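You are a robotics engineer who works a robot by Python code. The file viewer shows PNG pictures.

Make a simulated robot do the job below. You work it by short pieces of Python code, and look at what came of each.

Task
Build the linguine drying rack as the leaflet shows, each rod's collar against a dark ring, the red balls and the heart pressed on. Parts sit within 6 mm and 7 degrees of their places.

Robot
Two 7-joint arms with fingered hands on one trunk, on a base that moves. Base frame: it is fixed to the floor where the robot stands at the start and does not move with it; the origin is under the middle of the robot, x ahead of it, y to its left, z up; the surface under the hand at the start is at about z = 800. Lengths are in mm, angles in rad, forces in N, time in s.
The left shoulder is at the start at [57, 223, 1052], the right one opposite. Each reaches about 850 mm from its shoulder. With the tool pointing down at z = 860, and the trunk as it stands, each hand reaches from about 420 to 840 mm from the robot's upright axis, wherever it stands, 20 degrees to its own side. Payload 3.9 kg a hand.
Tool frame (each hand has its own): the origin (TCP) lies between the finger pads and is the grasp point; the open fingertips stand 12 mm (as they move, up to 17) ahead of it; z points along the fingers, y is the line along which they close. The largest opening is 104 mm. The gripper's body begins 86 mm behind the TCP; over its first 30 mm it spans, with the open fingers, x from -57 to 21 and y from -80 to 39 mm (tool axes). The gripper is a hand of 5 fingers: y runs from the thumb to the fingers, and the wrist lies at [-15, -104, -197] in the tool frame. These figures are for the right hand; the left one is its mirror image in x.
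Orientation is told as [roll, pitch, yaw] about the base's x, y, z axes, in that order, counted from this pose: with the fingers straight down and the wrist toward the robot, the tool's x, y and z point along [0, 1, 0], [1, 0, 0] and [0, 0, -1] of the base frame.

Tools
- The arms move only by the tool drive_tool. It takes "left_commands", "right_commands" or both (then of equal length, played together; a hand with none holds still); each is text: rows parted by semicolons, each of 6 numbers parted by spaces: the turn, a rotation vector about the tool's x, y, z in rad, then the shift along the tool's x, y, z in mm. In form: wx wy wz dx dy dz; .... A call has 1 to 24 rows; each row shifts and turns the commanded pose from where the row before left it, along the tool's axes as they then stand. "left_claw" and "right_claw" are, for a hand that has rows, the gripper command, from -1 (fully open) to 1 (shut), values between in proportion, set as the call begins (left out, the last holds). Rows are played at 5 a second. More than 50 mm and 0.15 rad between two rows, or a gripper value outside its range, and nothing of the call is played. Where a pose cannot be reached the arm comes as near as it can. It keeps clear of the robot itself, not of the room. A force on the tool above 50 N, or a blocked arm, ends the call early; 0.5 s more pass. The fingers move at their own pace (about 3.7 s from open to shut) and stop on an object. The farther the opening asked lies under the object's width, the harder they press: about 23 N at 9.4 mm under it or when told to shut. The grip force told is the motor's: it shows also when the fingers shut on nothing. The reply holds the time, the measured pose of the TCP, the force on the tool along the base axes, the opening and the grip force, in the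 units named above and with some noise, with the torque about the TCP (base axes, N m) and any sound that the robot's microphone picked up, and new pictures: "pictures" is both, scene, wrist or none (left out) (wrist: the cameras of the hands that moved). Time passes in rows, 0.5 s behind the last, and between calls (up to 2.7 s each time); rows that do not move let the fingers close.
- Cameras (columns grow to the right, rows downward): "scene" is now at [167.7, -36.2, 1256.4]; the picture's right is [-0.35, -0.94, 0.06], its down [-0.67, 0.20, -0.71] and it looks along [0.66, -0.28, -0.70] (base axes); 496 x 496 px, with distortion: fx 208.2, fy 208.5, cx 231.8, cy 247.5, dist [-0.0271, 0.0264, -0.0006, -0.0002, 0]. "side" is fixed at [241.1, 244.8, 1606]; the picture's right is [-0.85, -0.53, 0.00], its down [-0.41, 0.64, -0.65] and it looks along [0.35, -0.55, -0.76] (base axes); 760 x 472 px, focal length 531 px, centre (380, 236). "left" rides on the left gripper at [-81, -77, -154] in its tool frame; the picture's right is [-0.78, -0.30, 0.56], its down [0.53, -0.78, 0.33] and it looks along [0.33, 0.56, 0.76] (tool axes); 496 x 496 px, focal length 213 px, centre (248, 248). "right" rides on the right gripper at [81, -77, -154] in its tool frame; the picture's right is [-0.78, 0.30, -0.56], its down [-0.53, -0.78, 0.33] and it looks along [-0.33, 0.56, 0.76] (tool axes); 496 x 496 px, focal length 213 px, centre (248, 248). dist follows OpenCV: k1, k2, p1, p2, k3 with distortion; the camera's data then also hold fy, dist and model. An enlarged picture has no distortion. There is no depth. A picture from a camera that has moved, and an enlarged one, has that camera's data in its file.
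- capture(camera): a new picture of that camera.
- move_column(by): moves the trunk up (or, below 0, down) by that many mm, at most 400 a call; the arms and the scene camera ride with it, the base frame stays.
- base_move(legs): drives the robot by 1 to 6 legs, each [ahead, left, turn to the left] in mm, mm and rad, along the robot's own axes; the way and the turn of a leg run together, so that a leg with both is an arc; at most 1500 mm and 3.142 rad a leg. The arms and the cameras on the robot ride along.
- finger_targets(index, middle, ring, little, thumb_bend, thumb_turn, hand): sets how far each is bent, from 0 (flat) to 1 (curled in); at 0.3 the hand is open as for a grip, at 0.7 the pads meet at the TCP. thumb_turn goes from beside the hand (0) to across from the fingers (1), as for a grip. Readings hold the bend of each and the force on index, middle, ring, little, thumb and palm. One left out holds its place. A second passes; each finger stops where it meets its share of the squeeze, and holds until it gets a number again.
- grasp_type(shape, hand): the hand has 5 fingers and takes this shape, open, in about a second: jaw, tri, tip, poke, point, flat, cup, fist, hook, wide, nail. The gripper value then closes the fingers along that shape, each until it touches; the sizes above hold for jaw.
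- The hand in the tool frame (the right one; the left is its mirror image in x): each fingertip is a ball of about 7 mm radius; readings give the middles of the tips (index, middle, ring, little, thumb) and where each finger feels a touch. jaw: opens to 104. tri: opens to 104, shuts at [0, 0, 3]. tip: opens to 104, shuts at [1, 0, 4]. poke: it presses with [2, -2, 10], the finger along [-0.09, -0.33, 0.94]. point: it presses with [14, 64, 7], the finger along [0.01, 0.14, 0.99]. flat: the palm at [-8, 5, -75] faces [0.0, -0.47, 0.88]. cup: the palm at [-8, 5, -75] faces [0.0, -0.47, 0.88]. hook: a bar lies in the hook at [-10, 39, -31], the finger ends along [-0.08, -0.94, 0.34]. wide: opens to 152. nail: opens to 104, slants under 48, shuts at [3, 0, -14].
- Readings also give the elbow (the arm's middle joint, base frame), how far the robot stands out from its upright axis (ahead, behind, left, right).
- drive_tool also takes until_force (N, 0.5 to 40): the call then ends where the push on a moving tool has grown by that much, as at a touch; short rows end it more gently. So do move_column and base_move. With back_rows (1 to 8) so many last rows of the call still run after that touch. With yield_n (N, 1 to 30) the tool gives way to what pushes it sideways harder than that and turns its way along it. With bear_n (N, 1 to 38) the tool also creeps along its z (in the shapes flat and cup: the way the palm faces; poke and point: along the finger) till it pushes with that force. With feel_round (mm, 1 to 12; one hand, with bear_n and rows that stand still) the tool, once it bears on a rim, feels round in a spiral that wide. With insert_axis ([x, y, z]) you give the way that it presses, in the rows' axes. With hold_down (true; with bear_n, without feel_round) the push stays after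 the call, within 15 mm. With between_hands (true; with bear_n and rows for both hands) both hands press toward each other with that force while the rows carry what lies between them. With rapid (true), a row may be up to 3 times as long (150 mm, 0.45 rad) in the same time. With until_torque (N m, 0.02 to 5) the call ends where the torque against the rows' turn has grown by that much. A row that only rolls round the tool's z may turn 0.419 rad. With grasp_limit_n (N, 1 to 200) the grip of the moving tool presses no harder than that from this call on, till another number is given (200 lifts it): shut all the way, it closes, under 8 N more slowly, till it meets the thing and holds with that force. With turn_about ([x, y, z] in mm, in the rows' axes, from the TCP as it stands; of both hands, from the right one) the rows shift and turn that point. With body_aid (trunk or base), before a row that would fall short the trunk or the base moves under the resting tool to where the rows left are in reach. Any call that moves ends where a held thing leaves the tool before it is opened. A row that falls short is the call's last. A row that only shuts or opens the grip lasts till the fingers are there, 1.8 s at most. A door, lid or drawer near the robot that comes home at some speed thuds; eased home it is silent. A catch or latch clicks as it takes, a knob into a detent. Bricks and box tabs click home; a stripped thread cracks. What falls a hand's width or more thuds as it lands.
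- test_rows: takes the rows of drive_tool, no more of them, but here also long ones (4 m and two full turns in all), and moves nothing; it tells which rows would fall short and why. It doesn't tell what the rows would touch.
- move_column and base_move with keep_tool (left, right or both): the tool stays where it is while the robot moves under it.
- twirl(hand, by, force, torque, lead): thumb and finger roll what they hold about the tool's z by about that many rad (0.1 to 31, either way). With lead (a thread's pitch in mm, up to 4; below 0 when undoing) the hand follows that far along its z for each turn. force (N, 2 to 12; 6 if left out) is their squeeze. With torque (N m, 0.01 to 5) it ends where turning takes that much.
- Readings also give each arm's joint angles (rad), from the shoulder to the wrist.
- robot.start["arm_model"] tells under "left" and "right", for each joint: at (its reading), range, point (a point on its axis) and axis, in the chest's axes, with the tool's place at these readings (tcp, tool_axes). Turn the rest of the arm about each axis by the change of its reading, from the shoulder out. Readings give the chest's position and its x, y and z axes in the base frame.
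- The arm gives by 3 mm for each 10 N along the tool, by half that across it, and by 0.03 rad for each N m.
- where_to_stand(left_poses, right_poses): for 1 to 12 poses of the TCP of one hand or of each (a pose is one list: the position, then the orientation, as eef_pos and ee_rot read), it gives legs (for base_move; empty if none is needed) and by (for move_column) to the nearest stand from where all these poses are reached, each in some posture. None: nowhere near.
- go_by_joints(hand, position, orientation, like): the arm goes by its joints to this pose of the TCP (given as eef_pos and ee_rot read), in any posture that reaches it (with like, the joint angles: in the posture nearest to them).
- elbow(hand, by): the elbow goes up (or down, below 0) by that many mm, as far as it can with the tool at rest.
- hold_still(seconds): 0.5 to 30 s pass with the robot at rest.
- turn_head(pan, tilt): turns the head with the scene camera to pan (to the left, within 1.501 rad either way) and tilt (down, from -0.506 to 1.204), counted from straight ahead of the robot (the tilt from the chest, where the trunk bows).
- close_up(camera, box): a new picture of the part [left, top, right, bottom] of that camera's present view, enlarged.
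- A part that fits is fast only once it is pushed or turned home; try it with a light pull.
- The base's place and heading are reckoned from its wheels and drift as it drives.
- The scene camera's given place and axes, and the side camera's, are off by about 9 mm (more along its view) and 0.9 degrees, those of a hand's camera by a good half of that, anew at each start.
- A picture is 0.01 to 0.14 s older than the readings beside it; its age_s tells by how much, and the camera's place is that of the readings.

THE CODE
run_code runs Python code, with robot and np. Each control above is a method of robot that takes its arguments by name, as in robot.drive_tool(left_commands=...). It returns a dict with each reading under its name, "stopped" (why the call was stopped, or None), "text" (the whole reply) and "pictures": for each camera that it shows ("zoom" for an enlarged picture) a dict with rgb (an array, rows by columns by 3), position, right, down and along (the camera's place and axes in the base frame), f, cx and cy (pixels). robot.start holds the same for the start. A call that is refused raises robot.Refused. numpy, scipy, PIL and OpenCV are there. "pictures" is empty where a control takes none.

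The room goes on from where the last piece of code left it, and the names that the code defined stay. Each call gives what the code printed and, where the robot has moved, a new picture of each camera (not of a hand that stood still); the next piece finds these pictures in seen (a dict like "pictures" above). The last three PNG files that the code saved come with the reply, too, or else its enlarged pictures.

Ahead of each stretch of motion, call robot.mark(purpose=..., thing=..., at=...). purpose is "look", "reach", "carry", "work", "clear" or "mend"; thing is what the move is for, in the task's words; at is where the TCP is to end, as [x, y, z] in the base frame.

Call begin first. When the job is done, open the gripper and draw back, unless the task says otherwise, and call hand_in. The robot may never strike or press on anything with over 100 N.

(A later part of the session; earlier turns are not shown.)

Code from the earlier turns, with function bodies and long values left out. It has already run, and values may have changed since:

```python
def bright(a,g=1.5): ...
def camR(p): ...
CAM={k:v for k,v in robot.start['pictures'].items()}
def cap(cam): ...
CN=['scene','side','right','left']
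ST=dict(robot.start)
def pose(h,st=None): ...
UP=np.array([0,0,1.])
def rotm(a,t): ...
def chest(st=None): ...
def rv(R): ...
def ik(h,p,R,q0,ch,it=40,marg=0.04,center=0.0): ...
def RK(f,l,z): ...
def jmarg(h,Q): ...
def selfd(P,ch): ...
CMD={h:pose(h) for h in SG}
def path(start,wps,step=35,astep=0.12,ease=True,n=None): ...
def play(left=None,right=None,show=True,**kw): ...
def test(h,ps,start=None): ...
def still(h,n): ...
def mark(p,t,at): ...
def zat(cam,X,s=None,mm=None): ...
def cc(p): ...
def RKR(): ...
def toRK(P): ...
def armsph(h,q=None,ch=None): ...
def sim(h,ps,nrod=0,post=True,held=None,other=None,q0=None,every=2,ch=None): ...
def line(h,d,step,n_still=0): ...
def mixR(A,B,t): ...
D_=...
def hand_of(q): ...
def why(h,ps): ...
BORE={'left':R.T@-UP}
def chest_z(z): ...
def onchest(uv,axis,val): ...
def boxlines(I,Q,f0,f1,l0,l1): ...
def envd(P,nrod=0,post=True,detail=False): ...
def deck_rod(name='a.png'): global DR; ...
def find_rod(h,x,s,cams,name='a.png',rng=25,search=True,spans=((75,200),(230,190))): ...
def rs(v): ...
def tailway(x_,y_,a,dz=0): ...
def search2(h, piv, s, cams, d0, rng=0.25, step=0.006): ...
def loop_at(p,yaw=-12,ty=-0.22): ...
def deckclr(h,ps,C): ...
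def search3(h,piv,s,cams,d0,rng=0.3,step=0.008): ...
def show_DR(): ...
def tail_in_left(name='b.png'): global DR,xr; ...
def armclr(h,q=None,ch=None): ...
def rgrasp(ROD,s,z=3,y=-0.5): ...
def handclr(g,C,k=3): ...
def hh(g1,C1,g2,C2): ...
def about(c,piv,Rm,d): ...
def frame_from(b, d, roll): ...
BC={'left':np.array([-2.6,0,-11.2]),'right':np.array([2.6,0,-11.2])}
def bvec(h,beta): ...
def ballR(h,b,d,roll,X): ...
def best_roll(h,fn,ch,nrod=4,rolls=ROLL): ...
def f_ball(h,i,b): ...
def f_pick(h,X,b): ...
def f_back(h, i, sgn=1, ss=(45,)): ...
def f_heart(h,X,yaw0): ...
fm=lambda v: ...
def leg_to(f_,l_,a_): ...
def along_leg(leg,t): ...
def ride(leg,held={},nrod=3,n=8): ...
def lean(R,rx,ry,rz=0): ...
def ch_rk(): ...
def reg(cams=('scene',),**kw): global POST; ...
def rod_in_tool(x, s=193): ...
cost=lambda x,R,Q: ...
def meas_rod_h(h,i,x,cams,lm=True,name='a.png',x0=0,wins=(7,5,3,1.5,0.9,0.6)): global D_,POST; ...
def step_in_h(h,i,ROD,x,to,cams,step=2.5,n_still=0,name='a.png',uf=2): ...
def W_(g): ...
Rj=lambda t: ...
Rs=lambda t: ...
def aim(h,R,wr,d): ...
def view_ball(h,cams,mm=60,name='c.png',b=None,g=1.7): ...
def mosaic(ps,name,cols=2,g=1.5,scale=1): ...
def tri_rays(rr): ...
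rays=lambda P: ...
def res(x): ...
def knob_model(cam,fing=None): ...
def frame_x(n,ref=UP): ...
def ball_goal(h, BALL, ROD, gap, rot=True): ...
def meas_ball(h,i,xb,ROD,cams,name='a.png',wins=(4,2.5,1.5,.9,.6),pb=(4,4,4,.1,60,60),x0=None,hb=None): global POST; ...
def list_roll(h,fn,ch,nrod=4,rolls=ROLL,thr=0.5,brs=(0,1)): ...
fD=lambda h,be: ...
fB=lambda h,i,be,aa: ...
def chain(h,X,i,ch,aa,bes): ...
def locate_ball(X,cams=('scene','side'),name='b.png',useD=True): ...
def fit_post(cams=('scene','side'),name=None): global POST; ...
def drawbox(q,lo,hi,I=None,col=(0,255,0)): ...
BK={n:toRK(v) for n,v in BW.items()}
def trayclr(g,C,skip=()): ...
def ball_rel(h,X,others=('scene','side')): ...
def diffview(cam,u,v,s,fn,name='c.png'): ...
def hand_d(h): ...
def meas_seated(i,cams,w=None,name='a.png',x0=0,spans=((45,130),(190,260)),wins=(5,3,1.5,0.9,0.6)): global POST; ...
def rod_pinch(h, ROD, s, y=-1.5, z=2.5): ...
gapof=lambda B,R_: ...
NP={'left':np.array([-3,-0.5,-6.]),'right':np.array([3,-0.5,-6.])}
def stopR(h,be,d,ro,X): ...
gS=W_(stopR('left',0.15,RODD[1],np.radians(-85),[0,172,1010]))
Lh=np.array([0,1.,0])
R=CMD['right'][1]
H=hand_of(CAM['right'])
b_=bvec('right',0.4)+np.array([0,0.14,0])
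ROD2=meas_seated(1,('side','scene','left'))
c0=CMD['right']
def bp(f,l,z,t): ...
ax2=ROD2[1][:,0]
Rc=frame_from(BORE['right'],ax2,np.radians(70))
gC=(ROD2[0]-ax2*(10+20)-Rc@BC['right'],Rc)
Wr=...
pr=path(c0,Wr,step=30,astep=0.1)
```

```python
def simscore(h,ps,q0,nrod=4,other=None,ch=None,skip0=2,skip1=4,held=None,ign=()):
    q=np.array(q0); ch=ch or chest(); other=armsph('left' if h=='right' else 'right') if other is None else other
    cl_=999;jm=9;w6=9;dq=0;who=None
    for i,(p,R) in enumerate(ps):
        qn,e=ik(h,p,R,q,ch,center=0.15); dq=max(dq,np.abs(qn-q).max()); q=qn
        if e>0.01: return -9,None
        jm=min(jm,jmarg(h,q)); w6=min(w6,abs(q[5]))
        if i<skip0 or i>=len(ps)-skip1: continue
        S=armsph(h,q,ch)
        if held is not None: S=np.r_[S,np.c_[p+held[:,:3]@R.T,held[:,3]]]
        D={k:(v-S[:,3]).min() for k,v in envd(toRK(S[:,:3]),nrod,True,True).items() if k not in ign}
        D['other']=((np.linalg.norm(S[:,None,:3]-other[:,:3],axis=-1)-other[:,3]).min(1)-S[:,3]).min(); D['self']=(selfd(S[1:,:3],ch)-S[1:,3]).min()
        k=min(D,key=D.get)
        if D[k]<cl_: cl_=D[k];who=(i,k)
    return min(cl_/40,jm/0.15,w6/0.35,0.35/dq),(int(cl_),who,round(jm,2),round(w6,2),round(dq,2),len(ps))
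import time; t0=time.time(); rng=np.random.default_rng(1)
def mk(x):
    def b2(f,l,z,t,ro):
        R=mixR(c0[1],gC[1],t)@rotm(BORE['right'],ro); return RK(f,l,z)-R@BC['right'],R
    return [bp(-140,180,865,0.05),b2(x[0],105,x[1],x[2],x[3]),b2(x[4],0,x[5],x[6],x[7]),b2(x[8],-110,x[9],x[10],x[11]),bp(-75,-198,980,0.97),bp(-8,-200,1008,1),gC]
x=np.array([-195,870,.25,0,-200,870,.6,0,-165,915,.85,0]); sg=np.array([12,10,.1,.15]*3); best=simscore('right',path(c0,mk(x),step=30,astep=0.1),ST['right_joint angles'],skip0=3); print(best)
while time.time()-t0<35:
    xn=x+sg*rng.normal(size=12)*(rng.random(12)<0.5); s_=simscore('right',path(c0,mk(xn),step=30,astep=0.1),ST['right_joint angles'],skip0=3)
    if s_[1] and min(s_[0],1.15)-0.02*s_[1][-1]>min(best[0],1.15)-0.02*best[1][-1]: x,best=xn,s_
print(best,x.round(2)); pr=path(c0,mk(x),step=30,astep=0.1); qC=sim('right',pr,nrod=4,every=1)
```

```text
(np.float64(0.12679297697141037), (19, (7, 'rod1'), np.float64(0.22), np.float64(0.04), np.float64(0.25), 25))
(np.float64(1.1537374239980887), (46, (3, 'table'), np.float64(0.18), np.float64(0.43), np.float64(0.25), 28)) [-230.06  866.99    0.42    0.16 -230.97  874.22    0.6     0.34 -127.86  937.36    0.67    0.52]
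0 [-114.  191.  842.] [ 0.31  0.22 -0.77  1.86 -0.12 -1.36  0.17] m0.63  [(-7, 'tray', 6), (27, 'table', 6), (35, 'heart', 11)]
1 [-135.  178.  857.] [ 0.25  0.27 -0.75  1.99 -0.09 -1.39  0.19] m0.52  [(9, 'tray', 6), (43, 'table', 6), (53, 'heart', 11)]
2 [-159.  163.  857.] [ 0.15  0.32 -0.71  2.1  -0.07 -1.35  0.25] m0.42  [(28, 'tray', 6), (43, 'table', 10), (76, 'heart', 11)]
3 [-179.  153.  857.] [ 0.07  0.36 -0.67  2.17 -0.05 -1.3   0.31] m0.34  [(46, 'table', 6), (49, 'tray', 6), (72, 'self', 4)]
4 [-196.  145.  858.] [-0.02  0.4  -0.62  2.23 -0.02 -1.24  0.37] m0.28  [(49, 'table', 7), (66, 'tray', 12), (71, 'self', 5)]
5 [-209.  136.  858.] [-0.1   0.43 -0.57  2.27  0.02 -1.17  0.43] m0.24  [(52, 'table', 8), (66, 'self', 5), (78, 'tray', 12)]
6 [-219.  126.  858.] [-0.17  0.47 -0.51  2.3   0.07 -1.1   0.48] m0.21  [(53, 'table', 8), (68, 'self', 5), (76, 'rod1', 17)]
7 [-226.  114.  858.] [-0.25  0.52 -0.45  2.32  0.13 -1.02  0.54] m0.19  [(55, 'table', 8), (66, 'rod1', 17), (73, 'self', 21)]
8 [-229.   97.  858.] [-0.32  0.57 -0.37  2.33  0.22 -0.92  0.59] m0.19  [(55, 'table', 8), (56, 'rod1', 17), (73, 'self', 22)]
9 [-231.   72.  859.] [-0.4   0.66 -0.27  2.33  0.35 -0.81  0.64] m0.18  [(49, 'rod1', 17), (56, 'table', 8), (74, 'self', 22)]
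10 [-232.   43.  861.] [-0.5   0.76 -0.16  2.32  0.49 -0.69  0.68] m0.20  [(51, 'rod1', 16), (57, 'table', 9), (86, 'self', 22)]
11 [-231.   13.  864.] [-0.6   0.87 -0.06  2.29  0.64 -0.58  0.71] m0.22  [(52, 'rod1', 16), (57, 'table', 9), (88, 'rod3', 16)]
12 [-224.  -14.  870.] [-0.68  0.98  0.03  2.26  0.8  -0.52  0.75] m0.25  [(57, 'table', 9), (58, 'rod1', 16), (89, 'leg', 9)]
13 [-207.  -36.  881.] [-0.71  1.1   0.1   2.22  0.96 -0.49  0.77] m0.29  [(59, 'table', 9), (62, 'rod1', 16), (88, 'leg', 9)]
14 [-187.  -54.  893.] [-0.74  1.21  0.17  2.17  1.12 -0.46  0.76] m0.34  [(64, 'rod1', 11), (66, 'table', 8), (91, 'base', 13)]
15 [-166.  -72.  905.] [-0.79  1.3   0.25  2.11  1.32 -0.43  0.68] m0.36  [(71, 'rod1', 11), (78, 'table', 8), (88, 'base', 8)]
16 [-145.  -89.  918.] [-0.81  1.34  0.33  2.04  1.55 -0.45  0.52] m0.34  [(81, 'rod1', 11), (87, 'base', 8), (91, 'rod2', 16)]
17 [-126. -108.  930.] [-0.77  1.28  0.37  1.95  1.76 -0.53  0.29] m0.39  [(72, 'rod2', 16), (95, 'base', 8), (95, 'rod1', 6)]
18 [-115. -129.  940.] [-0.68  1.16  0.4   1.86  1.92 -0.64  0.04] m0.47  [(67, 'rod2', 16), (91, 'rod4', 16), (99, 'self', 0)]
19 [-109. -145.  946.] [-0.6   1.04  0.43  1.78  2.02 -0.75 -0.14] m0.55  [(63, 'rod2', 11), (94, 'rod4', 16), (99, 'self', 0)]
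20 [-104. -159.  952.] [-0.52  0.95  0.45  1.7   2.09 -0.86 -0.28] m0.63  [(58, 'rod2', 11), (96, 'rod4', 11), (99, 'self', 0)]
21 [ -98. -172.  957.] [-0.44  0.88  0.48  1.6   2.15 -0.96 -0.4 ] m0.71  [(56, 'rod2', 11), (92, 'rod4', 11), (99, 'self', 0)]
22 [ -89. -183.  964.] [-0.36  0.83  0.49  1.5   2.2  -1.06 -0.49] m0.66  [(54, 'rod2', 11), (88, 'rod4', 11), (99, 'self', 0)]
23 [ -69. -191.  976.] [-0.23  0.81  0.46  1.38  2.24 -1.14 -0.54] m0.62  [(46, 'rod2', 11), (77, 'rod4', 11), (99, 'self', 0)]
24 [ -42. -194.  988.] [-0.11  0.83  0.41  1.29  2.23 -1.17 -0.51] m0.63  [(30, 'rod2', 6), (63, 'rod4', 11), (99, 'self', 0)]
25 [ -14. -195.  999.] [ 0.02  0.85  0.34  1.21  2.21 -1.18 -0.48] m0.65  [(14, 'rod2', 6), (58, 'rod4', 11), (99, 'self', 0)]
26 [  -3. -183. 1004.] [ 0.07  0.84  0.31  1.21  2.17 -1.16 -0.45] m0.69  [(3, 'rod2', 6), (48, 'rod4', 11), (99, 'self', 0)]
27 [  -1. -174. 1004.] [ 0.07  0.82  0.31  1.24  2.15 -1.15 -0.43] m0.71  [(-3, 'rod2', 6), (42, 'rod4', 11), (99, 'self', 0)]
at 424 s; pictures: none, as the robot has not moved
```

```python
tail=ROD2[0]+ax2*300
gS=(tail+ax2*14-gS[1]@NP['left'],gS[1])
pl=still('left',12)+path(CMD['left'],[gS],n=len(pr)-12)
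if test('right',pr) and test('left',pl):
    mark('carry','red ball',gC[0]+ax2*32)
    r=play(left=pl,right=pr)
```

```text
every row is in reach
every row is in reach
t 431.3 stopped: None {'right_touch': [[-0.4, 12.1, -8.1], None, None, None, [2.1, -13.5, -8.3]], "left joints allow a turn about the tool's z of": [0.698, -0.873], "right joints allow a turn about the tool's z of": [2.618, -0.873]}
  left pos [ 591.7 -294.4 1004.5] rpy [-1.418 -0.084  0.151] err [-0.6 -0.2  0.3] [ 0.002  0.004 -0.004] F [0.2, 0.0, 0.6] T [-0.02, 0.0, 0.0] w 0.0 gf 3.0 ff [0.0, 0.0, 0.1, 0.1, 0.0, 0.0]
    q [1.372, 0.239, -2.072, 1.131, -1.991, -0.56, -1.344] elbow [226.2, -7.8, 1175.0] chest [16.5, -409.0, 1249.1]
  right pos [ 637.5 -622.6 1004.1] rpy [ 1.117 -0.342  0.277] err [ 0.6 -0.5 -0. ] [ 0.     0.003 -0.005] F [-0.5, -0.5, -1.4] T [0.0, -0.02, 0.02] w 19.6 gf 6.6 ff [6.3, 0.0, 0.0, 0.0, 7.3, 0.0]
    q [0.031, 0.89, 0.251, 1.262, 2.257, -1.082, -0.461] elbow [263.8, -822.3, 1048.7] chest [16.5, -409.0, 1249.1]
at 431 s; pictures: scene, right, left, side
```

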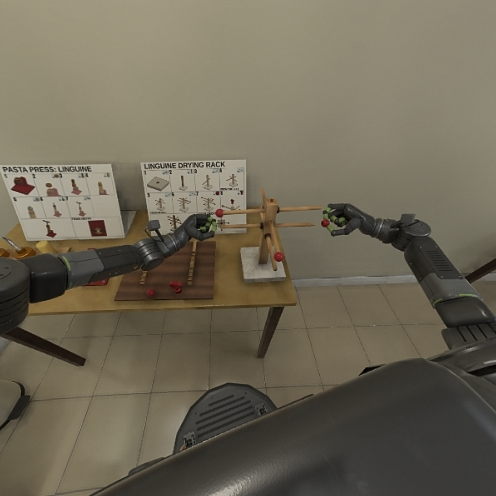

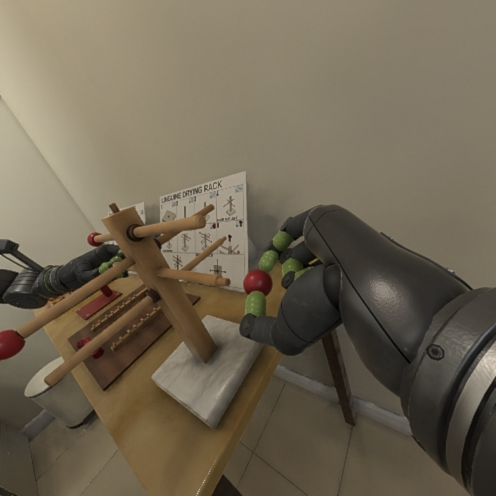

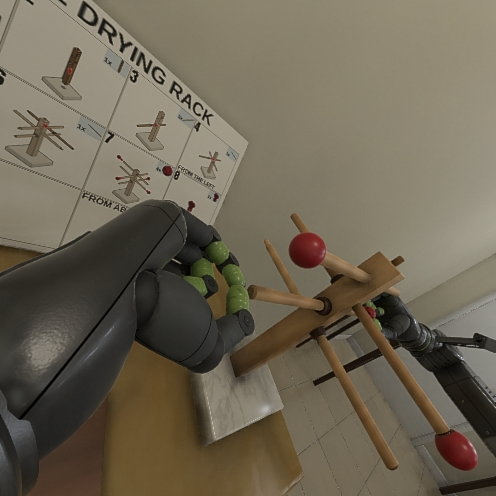

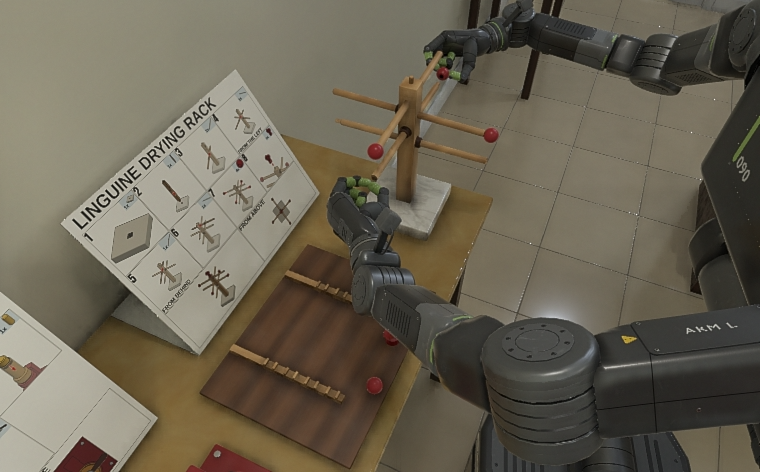

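```python
for c_ in CN: cap(c_)
H=hand_of(CAM['right']); y=ball_rel('right',H[0]+H[1]@BC['right'])
Xb=locate_ball(H[0]+H[1]@y); print(Xb)
Xb=Xb[0] if isinstance(Xb,tuple) else Xb
print('offset',(Xb-(H[0]+H[1]@y))@RKR())
mosaic([bright(zat(c_,(Xb+ROD2[0])/2,mm=70)['rgb'],1.4) for c_ in ('scene','side','right')]+[bright(zat(c_,tail,mm=80)['rgb'],1.4) for c_ in ('scene','side','left')],'a.png',cols=3,g=1)
```

```text
ball in tool: by size [ 2.7 -1.5 -9. ] 70 by height [ 2.6 -1.4 -8.8] by fixed cameras [ 2.2 -1.  -9.2]
(array([ 639.622, -632.705, 1010.13 ]), [0.09, 0.09])
offset [ 2.861 -4.793  0.216]
at 431 s; pictures: b.png, a.png
```

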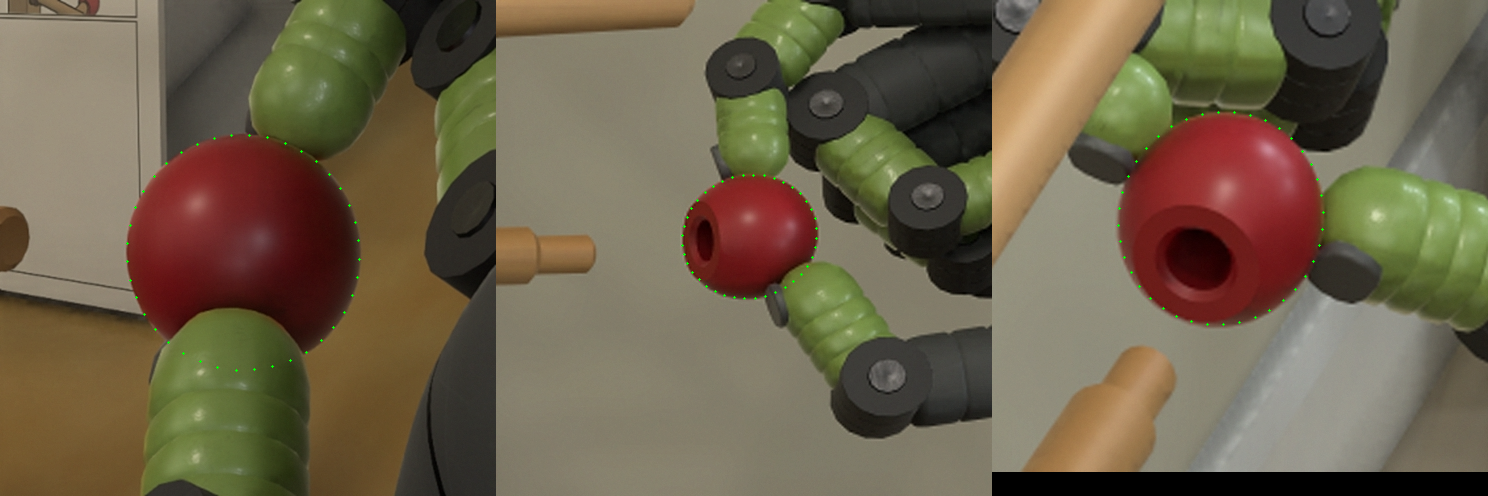

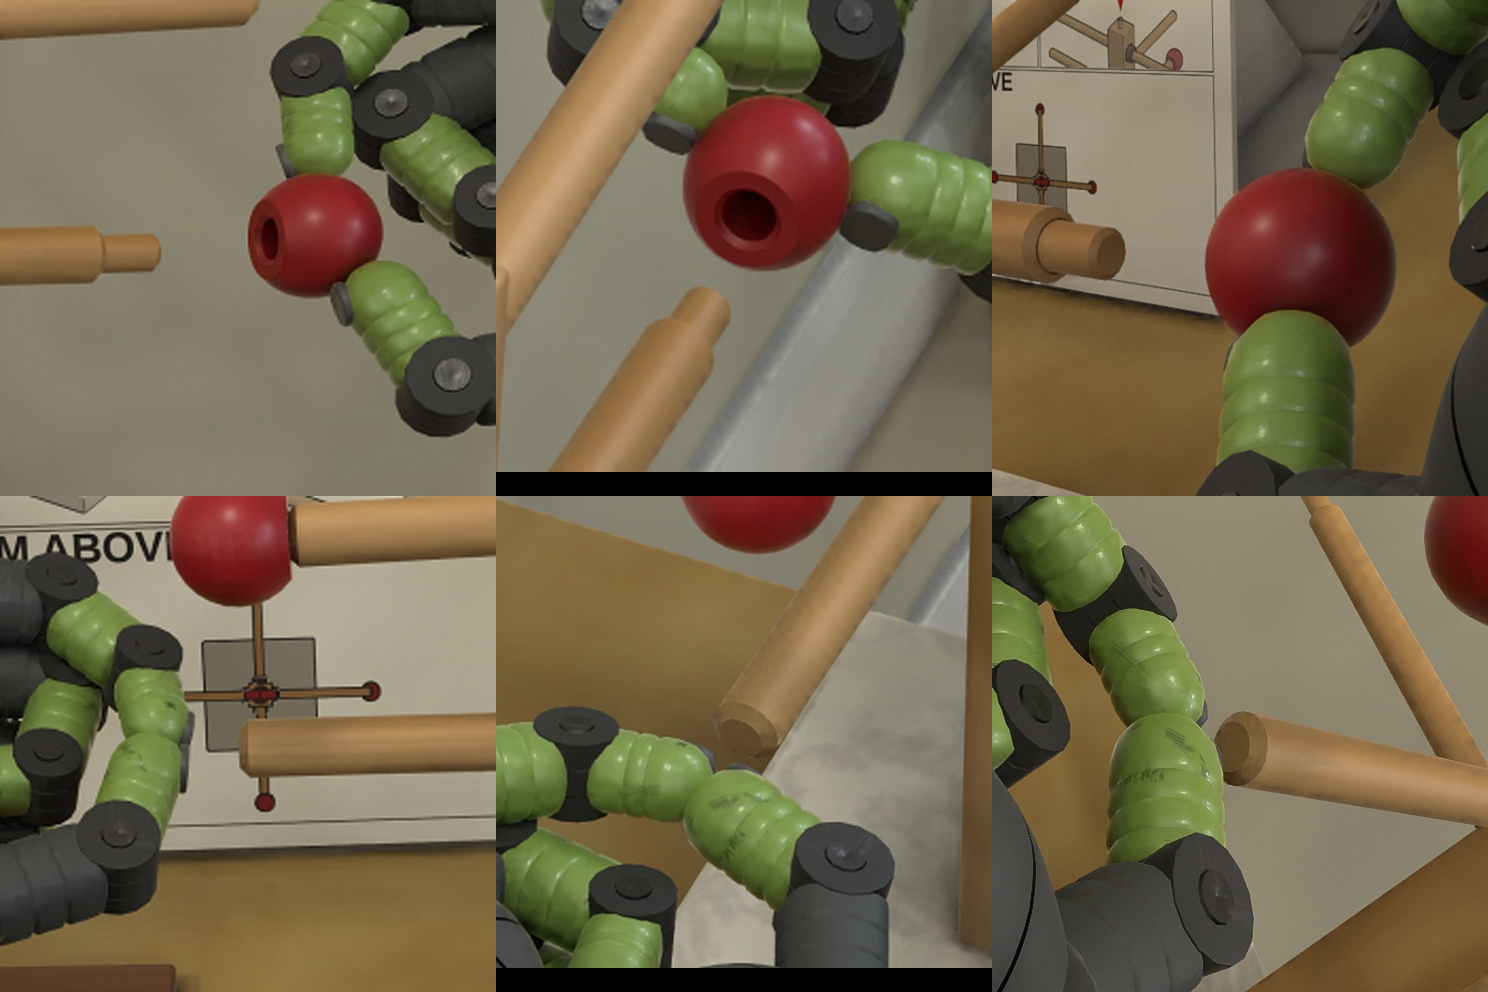

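```python
Q=cc(CAM['right']); D_['right']=np.r_[camR(Q).T@(Xb-(H[0]+H[1]@y)),0,0,0]
xb=((Xb-H[0])@H[1],frame_x(BORE['right']))
BALL,ROD2,xb=meas_ball('right',1,xb,ROD2,('scene','side','right'),pb=(3,3,3,.1,150,150))
ROD2b=meas_seated(1,('scene','side','left'),w=ROD2,name='b.png',spans=((275,90),(190,260)))
Hl=hand_d('left'); tail=ROD2b[0]+ROD2b[1][:,0]*300; print('tail in left tool',(tail-Hl[0])@Hl[1],'NP->tail RK',(tail-Hl[0]-Hl[1]@NP['left'])@RKR(), ST['left_fingertips'])
```

```text
gap 23.25 mouth off (RK) [ 2.74 -0.06  0.26] bore-axis (RK) [-0.055 -0.001 -0.029] | rod depth 166.92 post top [   0.9   -1.  1099. ]
ball in hand [ 2.61 -1.46 -8.81] [0.38  0.077 0.922]
rod 2 depth 167.09 tip [  -2.7 -152.1 1008.8] dir [ 0.023  1.    -0.003] {'left': [1.4, 0.6, 1.7, 6.6, -5.4, -8.0]}
tail in left tool [-4.887 -1.451  3.414] NP->tail RK [-0.936 -9.596  0.373] [[-3.6, 4.4, -13.9], [9.5, -4.0, -52.9], [24.8, -6.4, -60.0], [36.9, -7.5, -65.5], [-2.6, -7.9, -15.9]]
at 431 s; pictures: a.png, b.png
```

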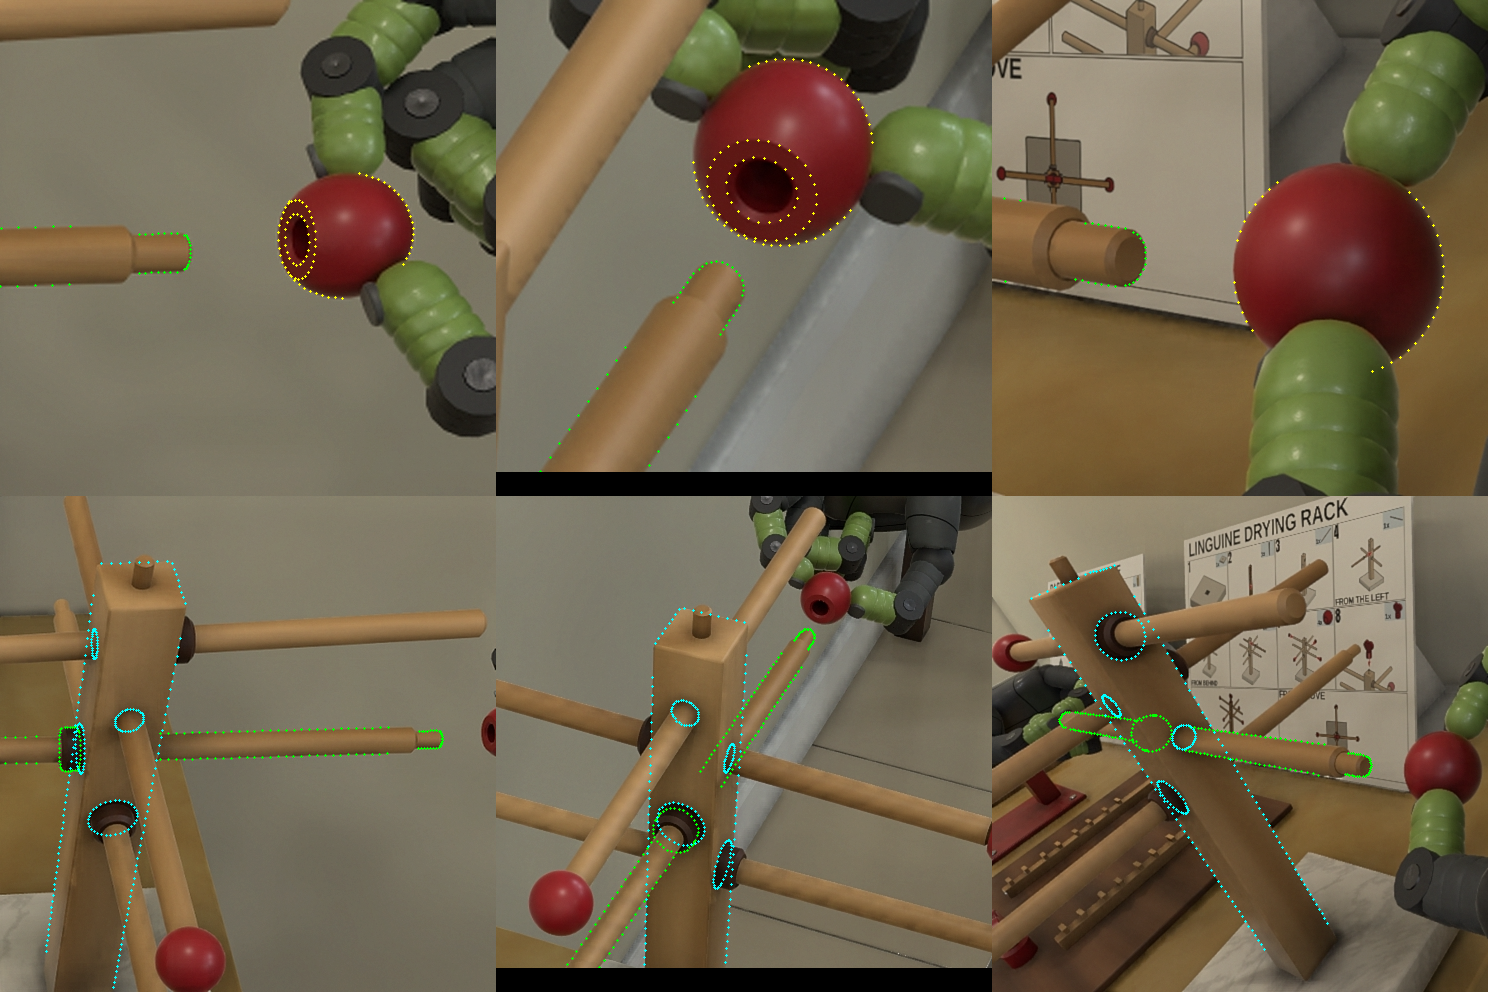

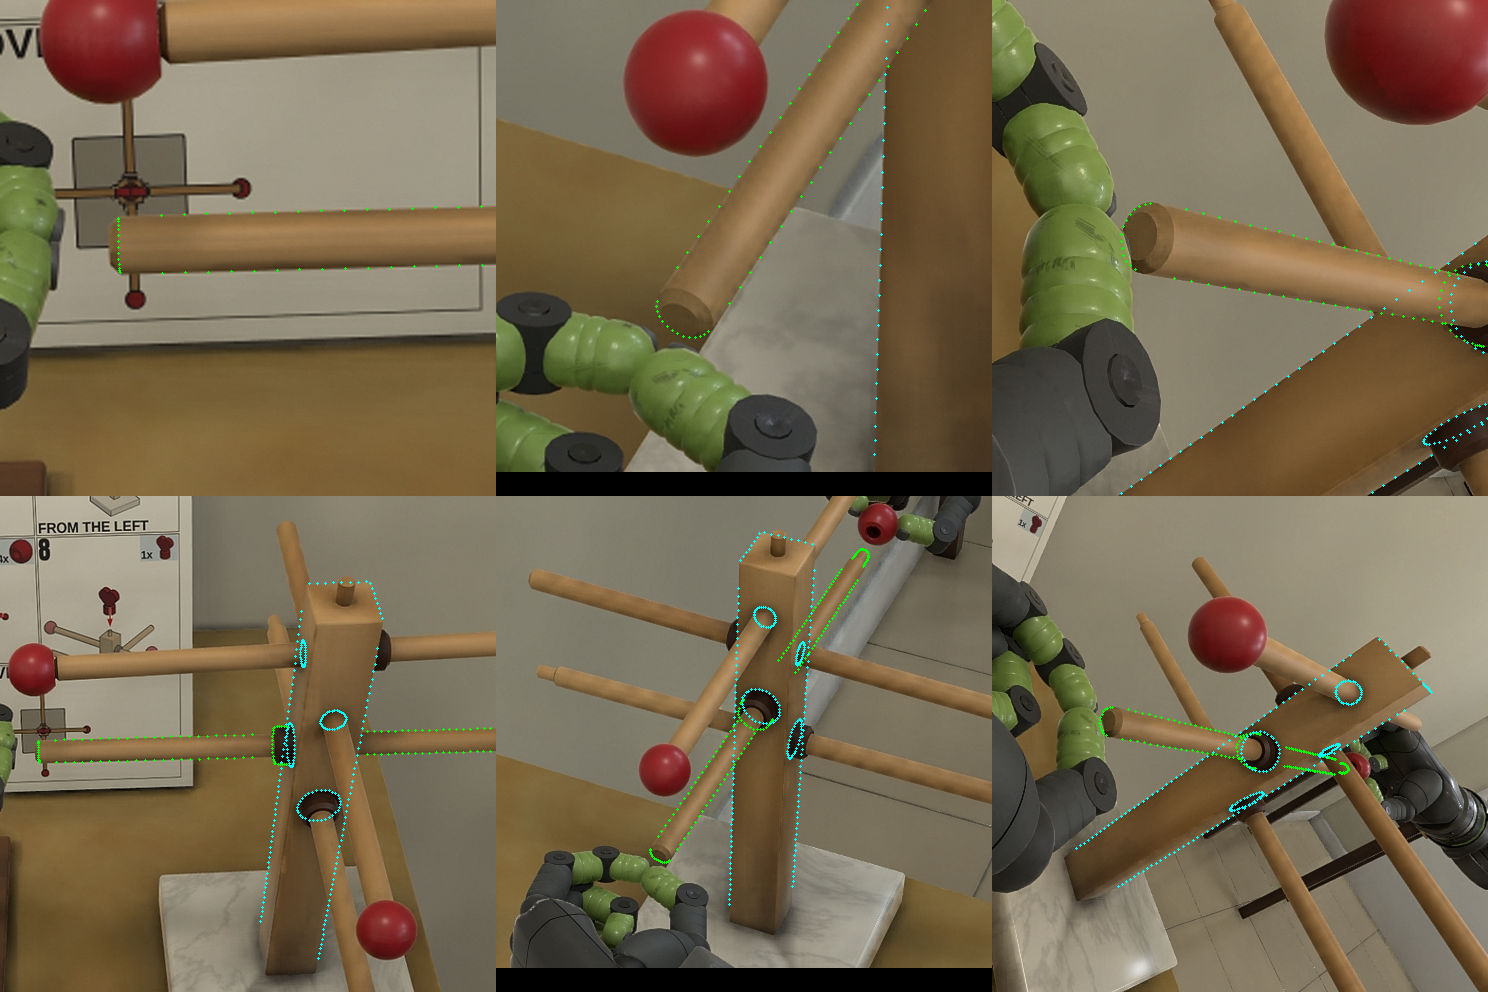

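```python
ax2=ROD2[1][:,0]
g=ball_goal('right',BALL,ROD2,4)
pr=path(CMD['right'],[g],step=5,astep=0.03)
r=play(left=line('left',-ax2*8.6,2.5),right=pr+[pr[-1]])
BALL,ROD2,xb=meas_ball('right',1,xb,ROD2,('scene','side','right'),pb=(3,3,3,.1,60,60))
mosaic([bright(zat(c_,tail,mm=60)['rgb'],1.4) for c_ in ('scene','side','left')],'b.png',cols=3,g=1)
```

```text
t 433.2 stopped: None {'right_touch': [[0.3, 11.5, -8.6], None, None, None, [2.4, -13.0, -7.4]], "left joints allow a turn about the tool's z of": [0.698, -0.873], "right joints allow a turn about the tool's z of": [2.793, -1.222]}
  left pos [ 591.9 -303.4 1004. ] rpy [-1.418 -0.086  0.151] err [-1.5 -0.6 -0.2] [ 0.003  0.002 -0.004] F [-0.3, -0.1, -0.4] T [0.02, -0.04, 0.0] w 0.0 gf 2.7 ff [0.0, 0.0, 0.0, 0.1, 0.1, 0.0]
    q [1.365, 0.227, -2.058, 1.133, -1.983, -0.545, -1.36] elbow [226.7, -10.6, 1172.1] chest [16.4, -409.0, 1249.1]
  right pos [ 632.6 -603.  1005.3] rpy [ 1.143 -0.347  0.216] err [0.9 0.2 1.4] [-0.004  0.001 -0.002] F [0.1, -0.8, 0.0] T [0.01, 0.0, -0.01] w 19.6 gf 7.0 ff [6.6, 0.1, 0.0, 0.0, 7.5, 0.0]
    q [-0.035, 0.848, 0.279, 1.379, 2.234, -0.965, -0.415] elbow [247.8, -820.0, 1038.6] chest [16.4, -409.0, 1249.1]
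gap 3.05 mouth off (RK) [ 0.68 -0.01  0.63] bore-axis (RK) [-0.005  0.    -0.012] | rod depth 166.77 post top [   0.9   -0.8 1099. ]
ball in hand [ 2.17 -1.34 -8.57] [0.375 0.072 0.924]
at 433 s; pictures: scene, right, left, side, a.png, b.png
```

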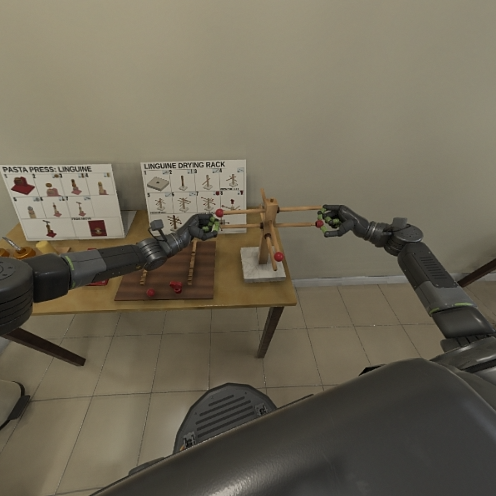

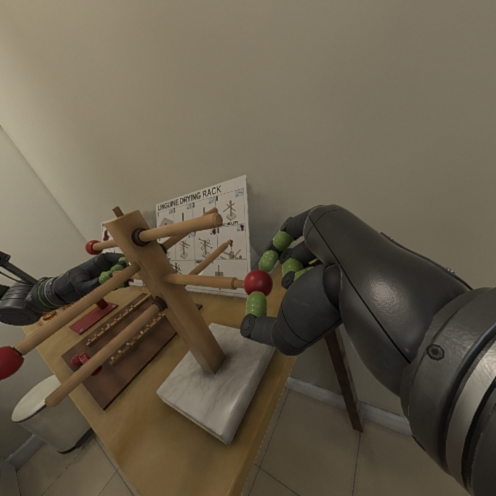

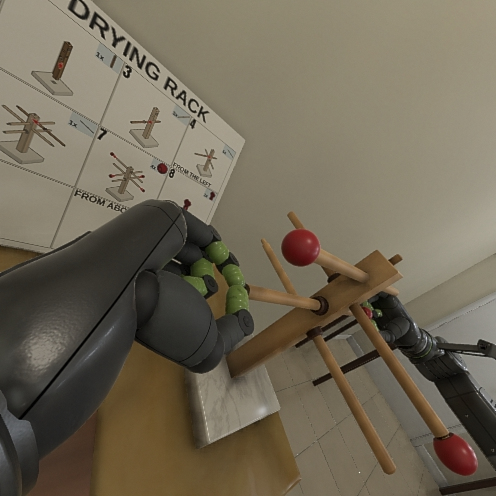

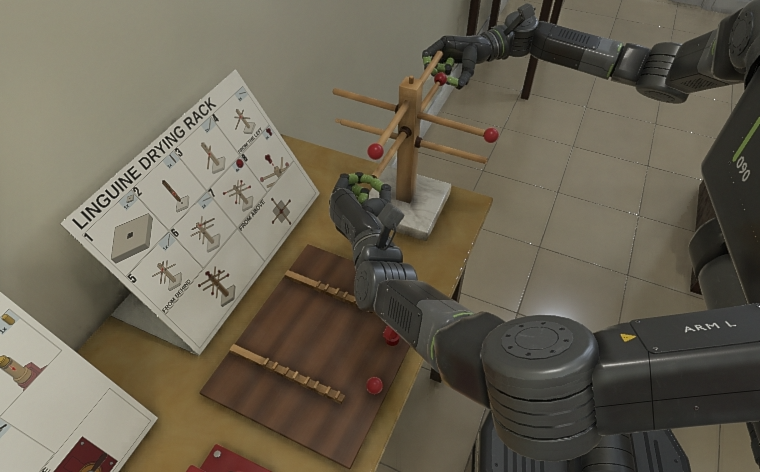

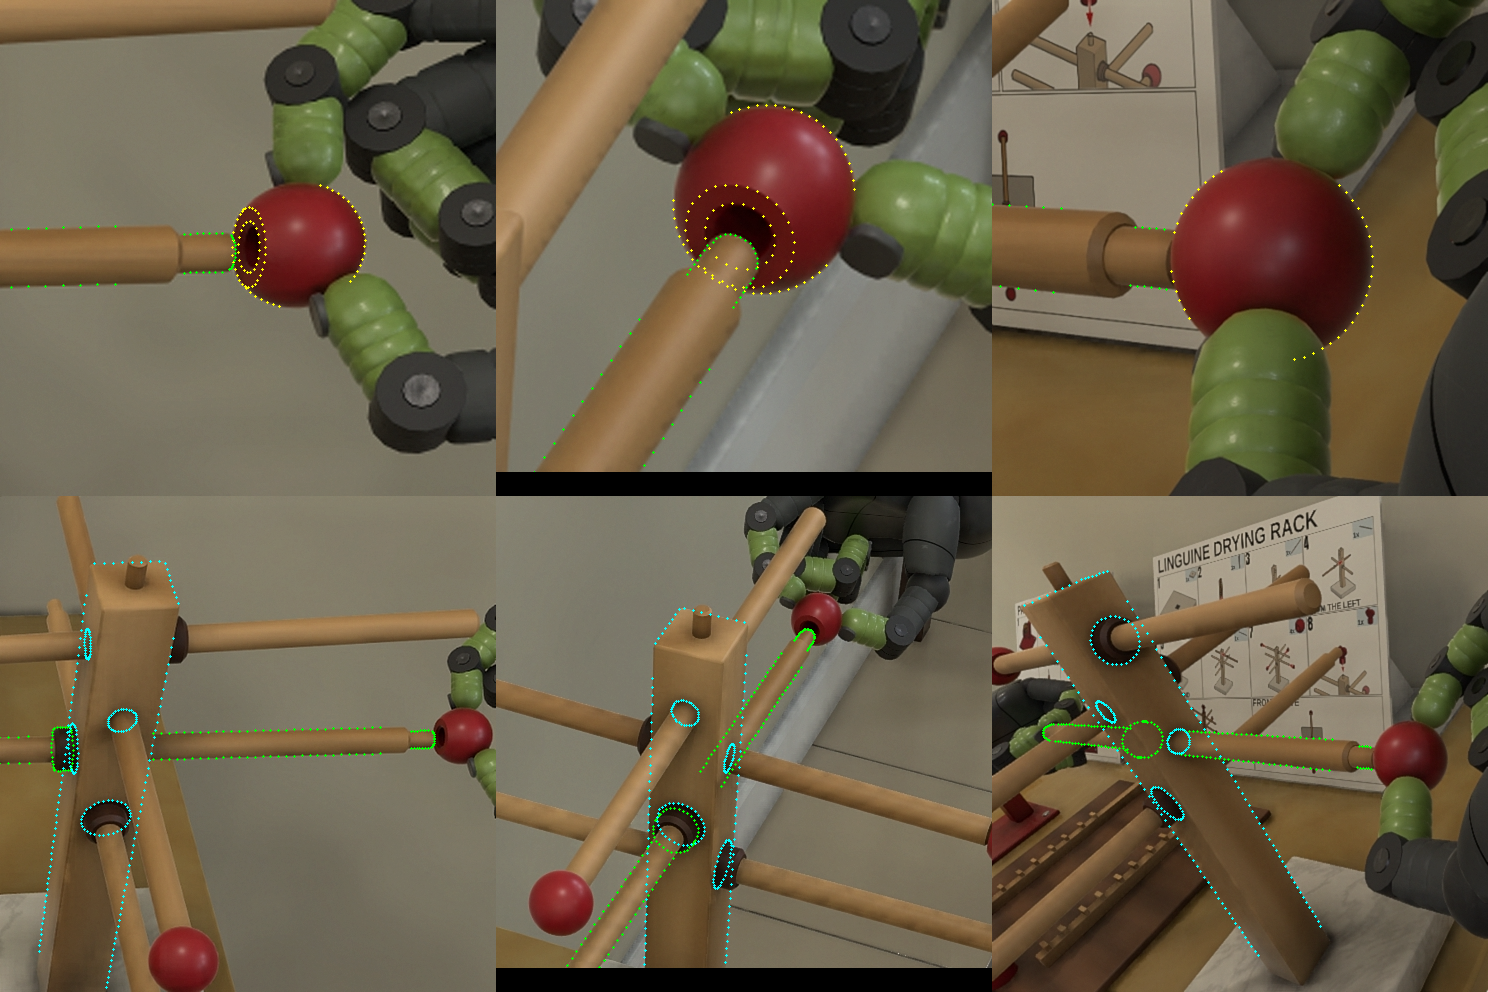

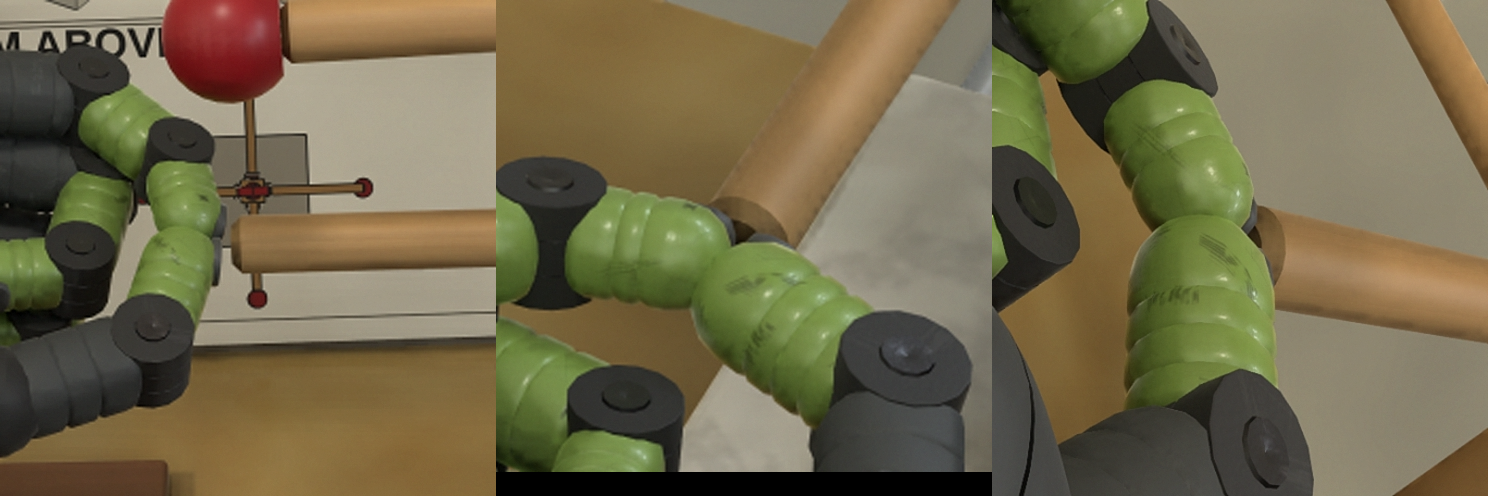

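```python
g1=ball_goal('right',BALL,ROD2,1.5); g2=ball_goal('right',BALL,ROD2,-7)
pr=[g1]+path(g1,[g2],step=1.5,ease=False)
mark('work','red ball',g2[0]+ax2*5)
r=play(left=line('left',-ax2*1.0,0.5),right=pr,until_force=2.2)
BALL,ROD2,xb=meas_ball('right',1,xb,ROD2,('scene','side','right'),pb=(3,3,3,.1,40,40))
```

```text
t 435.0 stopped: None {'right_touch': [[-0.5, 12.6, -8.0], None, None, None, [2.2, -12.9, -9.2]], "left joints allow a turn about the tool's z of": [0.698, -0.873], "right joints allow a turn about the tool's z of": [2.793, -1.222]}
  left pos [ 592.  -303.3 1003.7] rpy [-1.417 -0.086  0.151] err [-1.6  0.5 -0.5] [ 0.004  0.002 -0.004] F [0.5, 0.3, 0.5] T [0.03, -0.02, 0.03] w 0.0 gf 2.5 ff [0.0, 0.0, 0.0, 0.1, 0.0, 0.0]
    q [1.365, 0.227, -2.059, 1.131, -1.983, -0.545, -1.358] elbow [226.7, -10.6, 1172.1] chest [16.4, -408.9, 1249.1]
  right pos [ 630.5 -593.  1003.5] rpy [ 1.157 -0.349  0.204] err [0.8 0.2 0.3] [-0.002 -0.    -0.004] F [0.0, 0.5, 0.2] T [0.04, -0.01, 0.0] w 19.6 gf 6.8 ff [6.6, 0.0, 0.0, 0.1, 7.5, 0.0]
    q [-0.04, 0.829, 0.272, 1.407, 2.225, -0.934, -0.403] elbow [243.3, -815.0, 1032.3] chest [16.4, -408.9, 1249.1]
gap -9.88 mouth off (RK) [-0.04  0.   -0.21] bore-axis (RK) [ 0.001 -0.     0.003] | rod depth 168.91 post top [   0.8   -0.6 1099.2]
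ball in hand [ 2.09 -1.19 -8.38] [0.381 0.067 0.922]
at 435 s; pictures: scene, right, side, a.png
```

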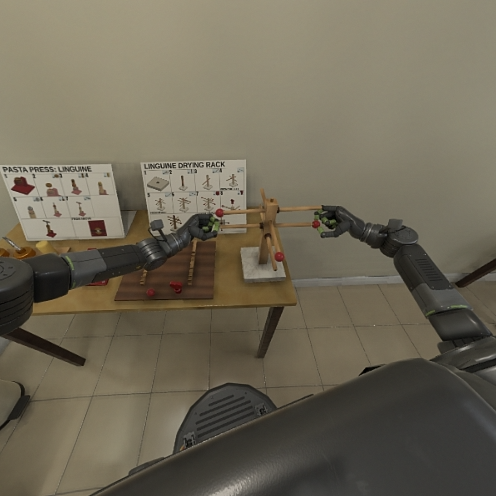

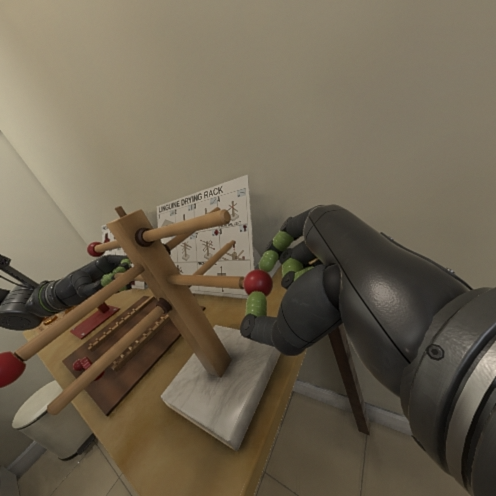

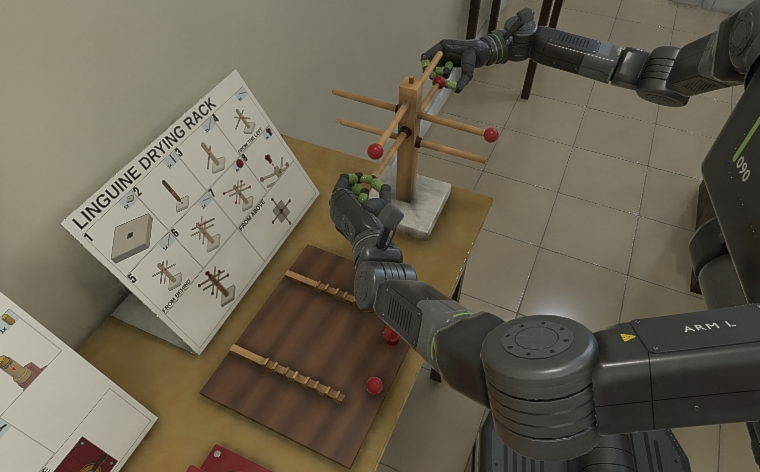

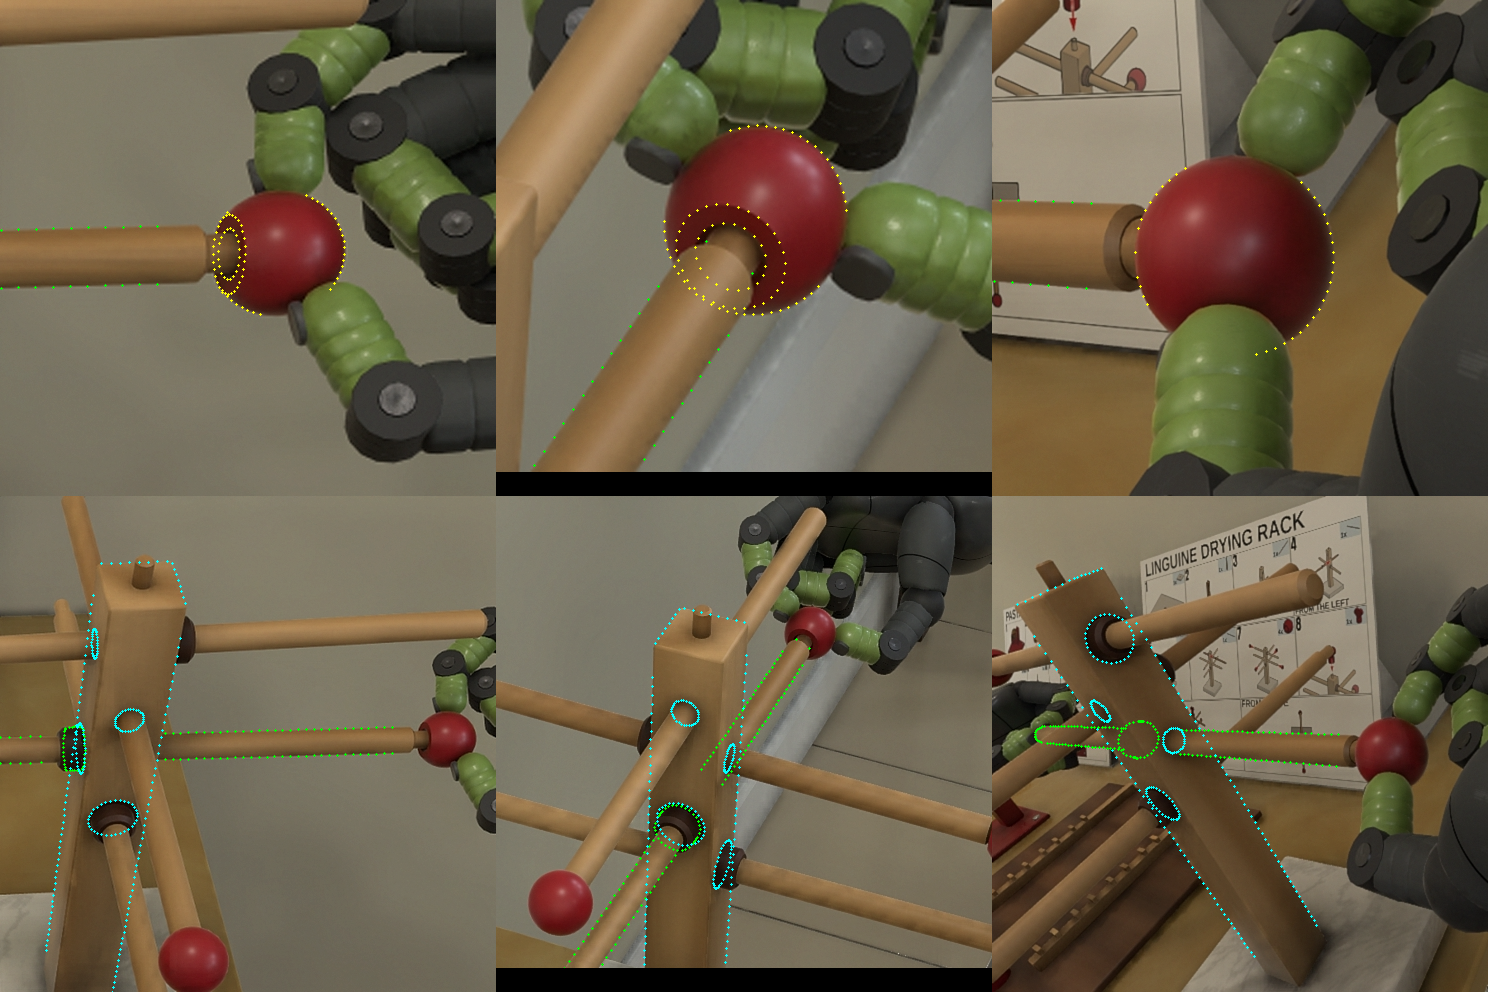

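```python
p0=CMD['right'][0].copy()
r=play(right=line('right',ax2*11.5,0.8,1),until_force=6.5,grasp_limit_n=11)
print('moved',(pose('right')[0]-p0)@ax2,'left F',ST['left_force'],ST['left_finger forces'],ST['left_fingertips'])
for c_ in CN: cap(c_)
mosaic([bright(zat(c_,ROD2[0],mm=70)['rgb'],1.4) for c_ in ('scene','side','right')]+[bright(zat(c_,tail,mm=60)['rgb'],1.4) for c_ in ('scene','side')]+[bright(zat('scene',RK(0,10,1010),mm=80)['rgb'],1.4)],'a.png',cols=3,g=1)
```

```text
t 438.5 stopped: None {'right_touch': [[0.6, 12.0, -8.4], None, None, None, [2.0, -13.4, -8.1]], "right joints allow a turn about the tool's z of": [2.967, -1.222], 'heard': 'snap'}
  right pos [ 629.6 -584.  1004.2] rpy [ 1.158 -0.352  0.203] err [ 1.5 -2.2  1. ] [-0.001 -0.003 -0.004] F [0.8, -4.4, 0.1] T [0.02, 0.0, 0.0] w 19.5 gf 11.0 ff [10.8, 0.0, 0.0, 0.0, 12.3, 0.0]
    q [-0.04, 0.82, 0.262, 1.433, 2.21, -0.909, -0.387] elbow [243.6, -819.6, 1030.0] chest [16.2, -408.9, 1249.1]
moved 9.162745476831656 left F [-0.8, 3.5, 1.2] [0.0, 0.0, 0.0, 0.1, 0.1, 0.0] [[-4.8, 2.9, -14.9], [8.1, -2.4, -58.1], [24.6, -4.0, -64.3], [36.8, -5.1, -71.0], [-1.6, -6.7, -16.0]]
at 439 s; pictures: scene, right, side, a.png
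```

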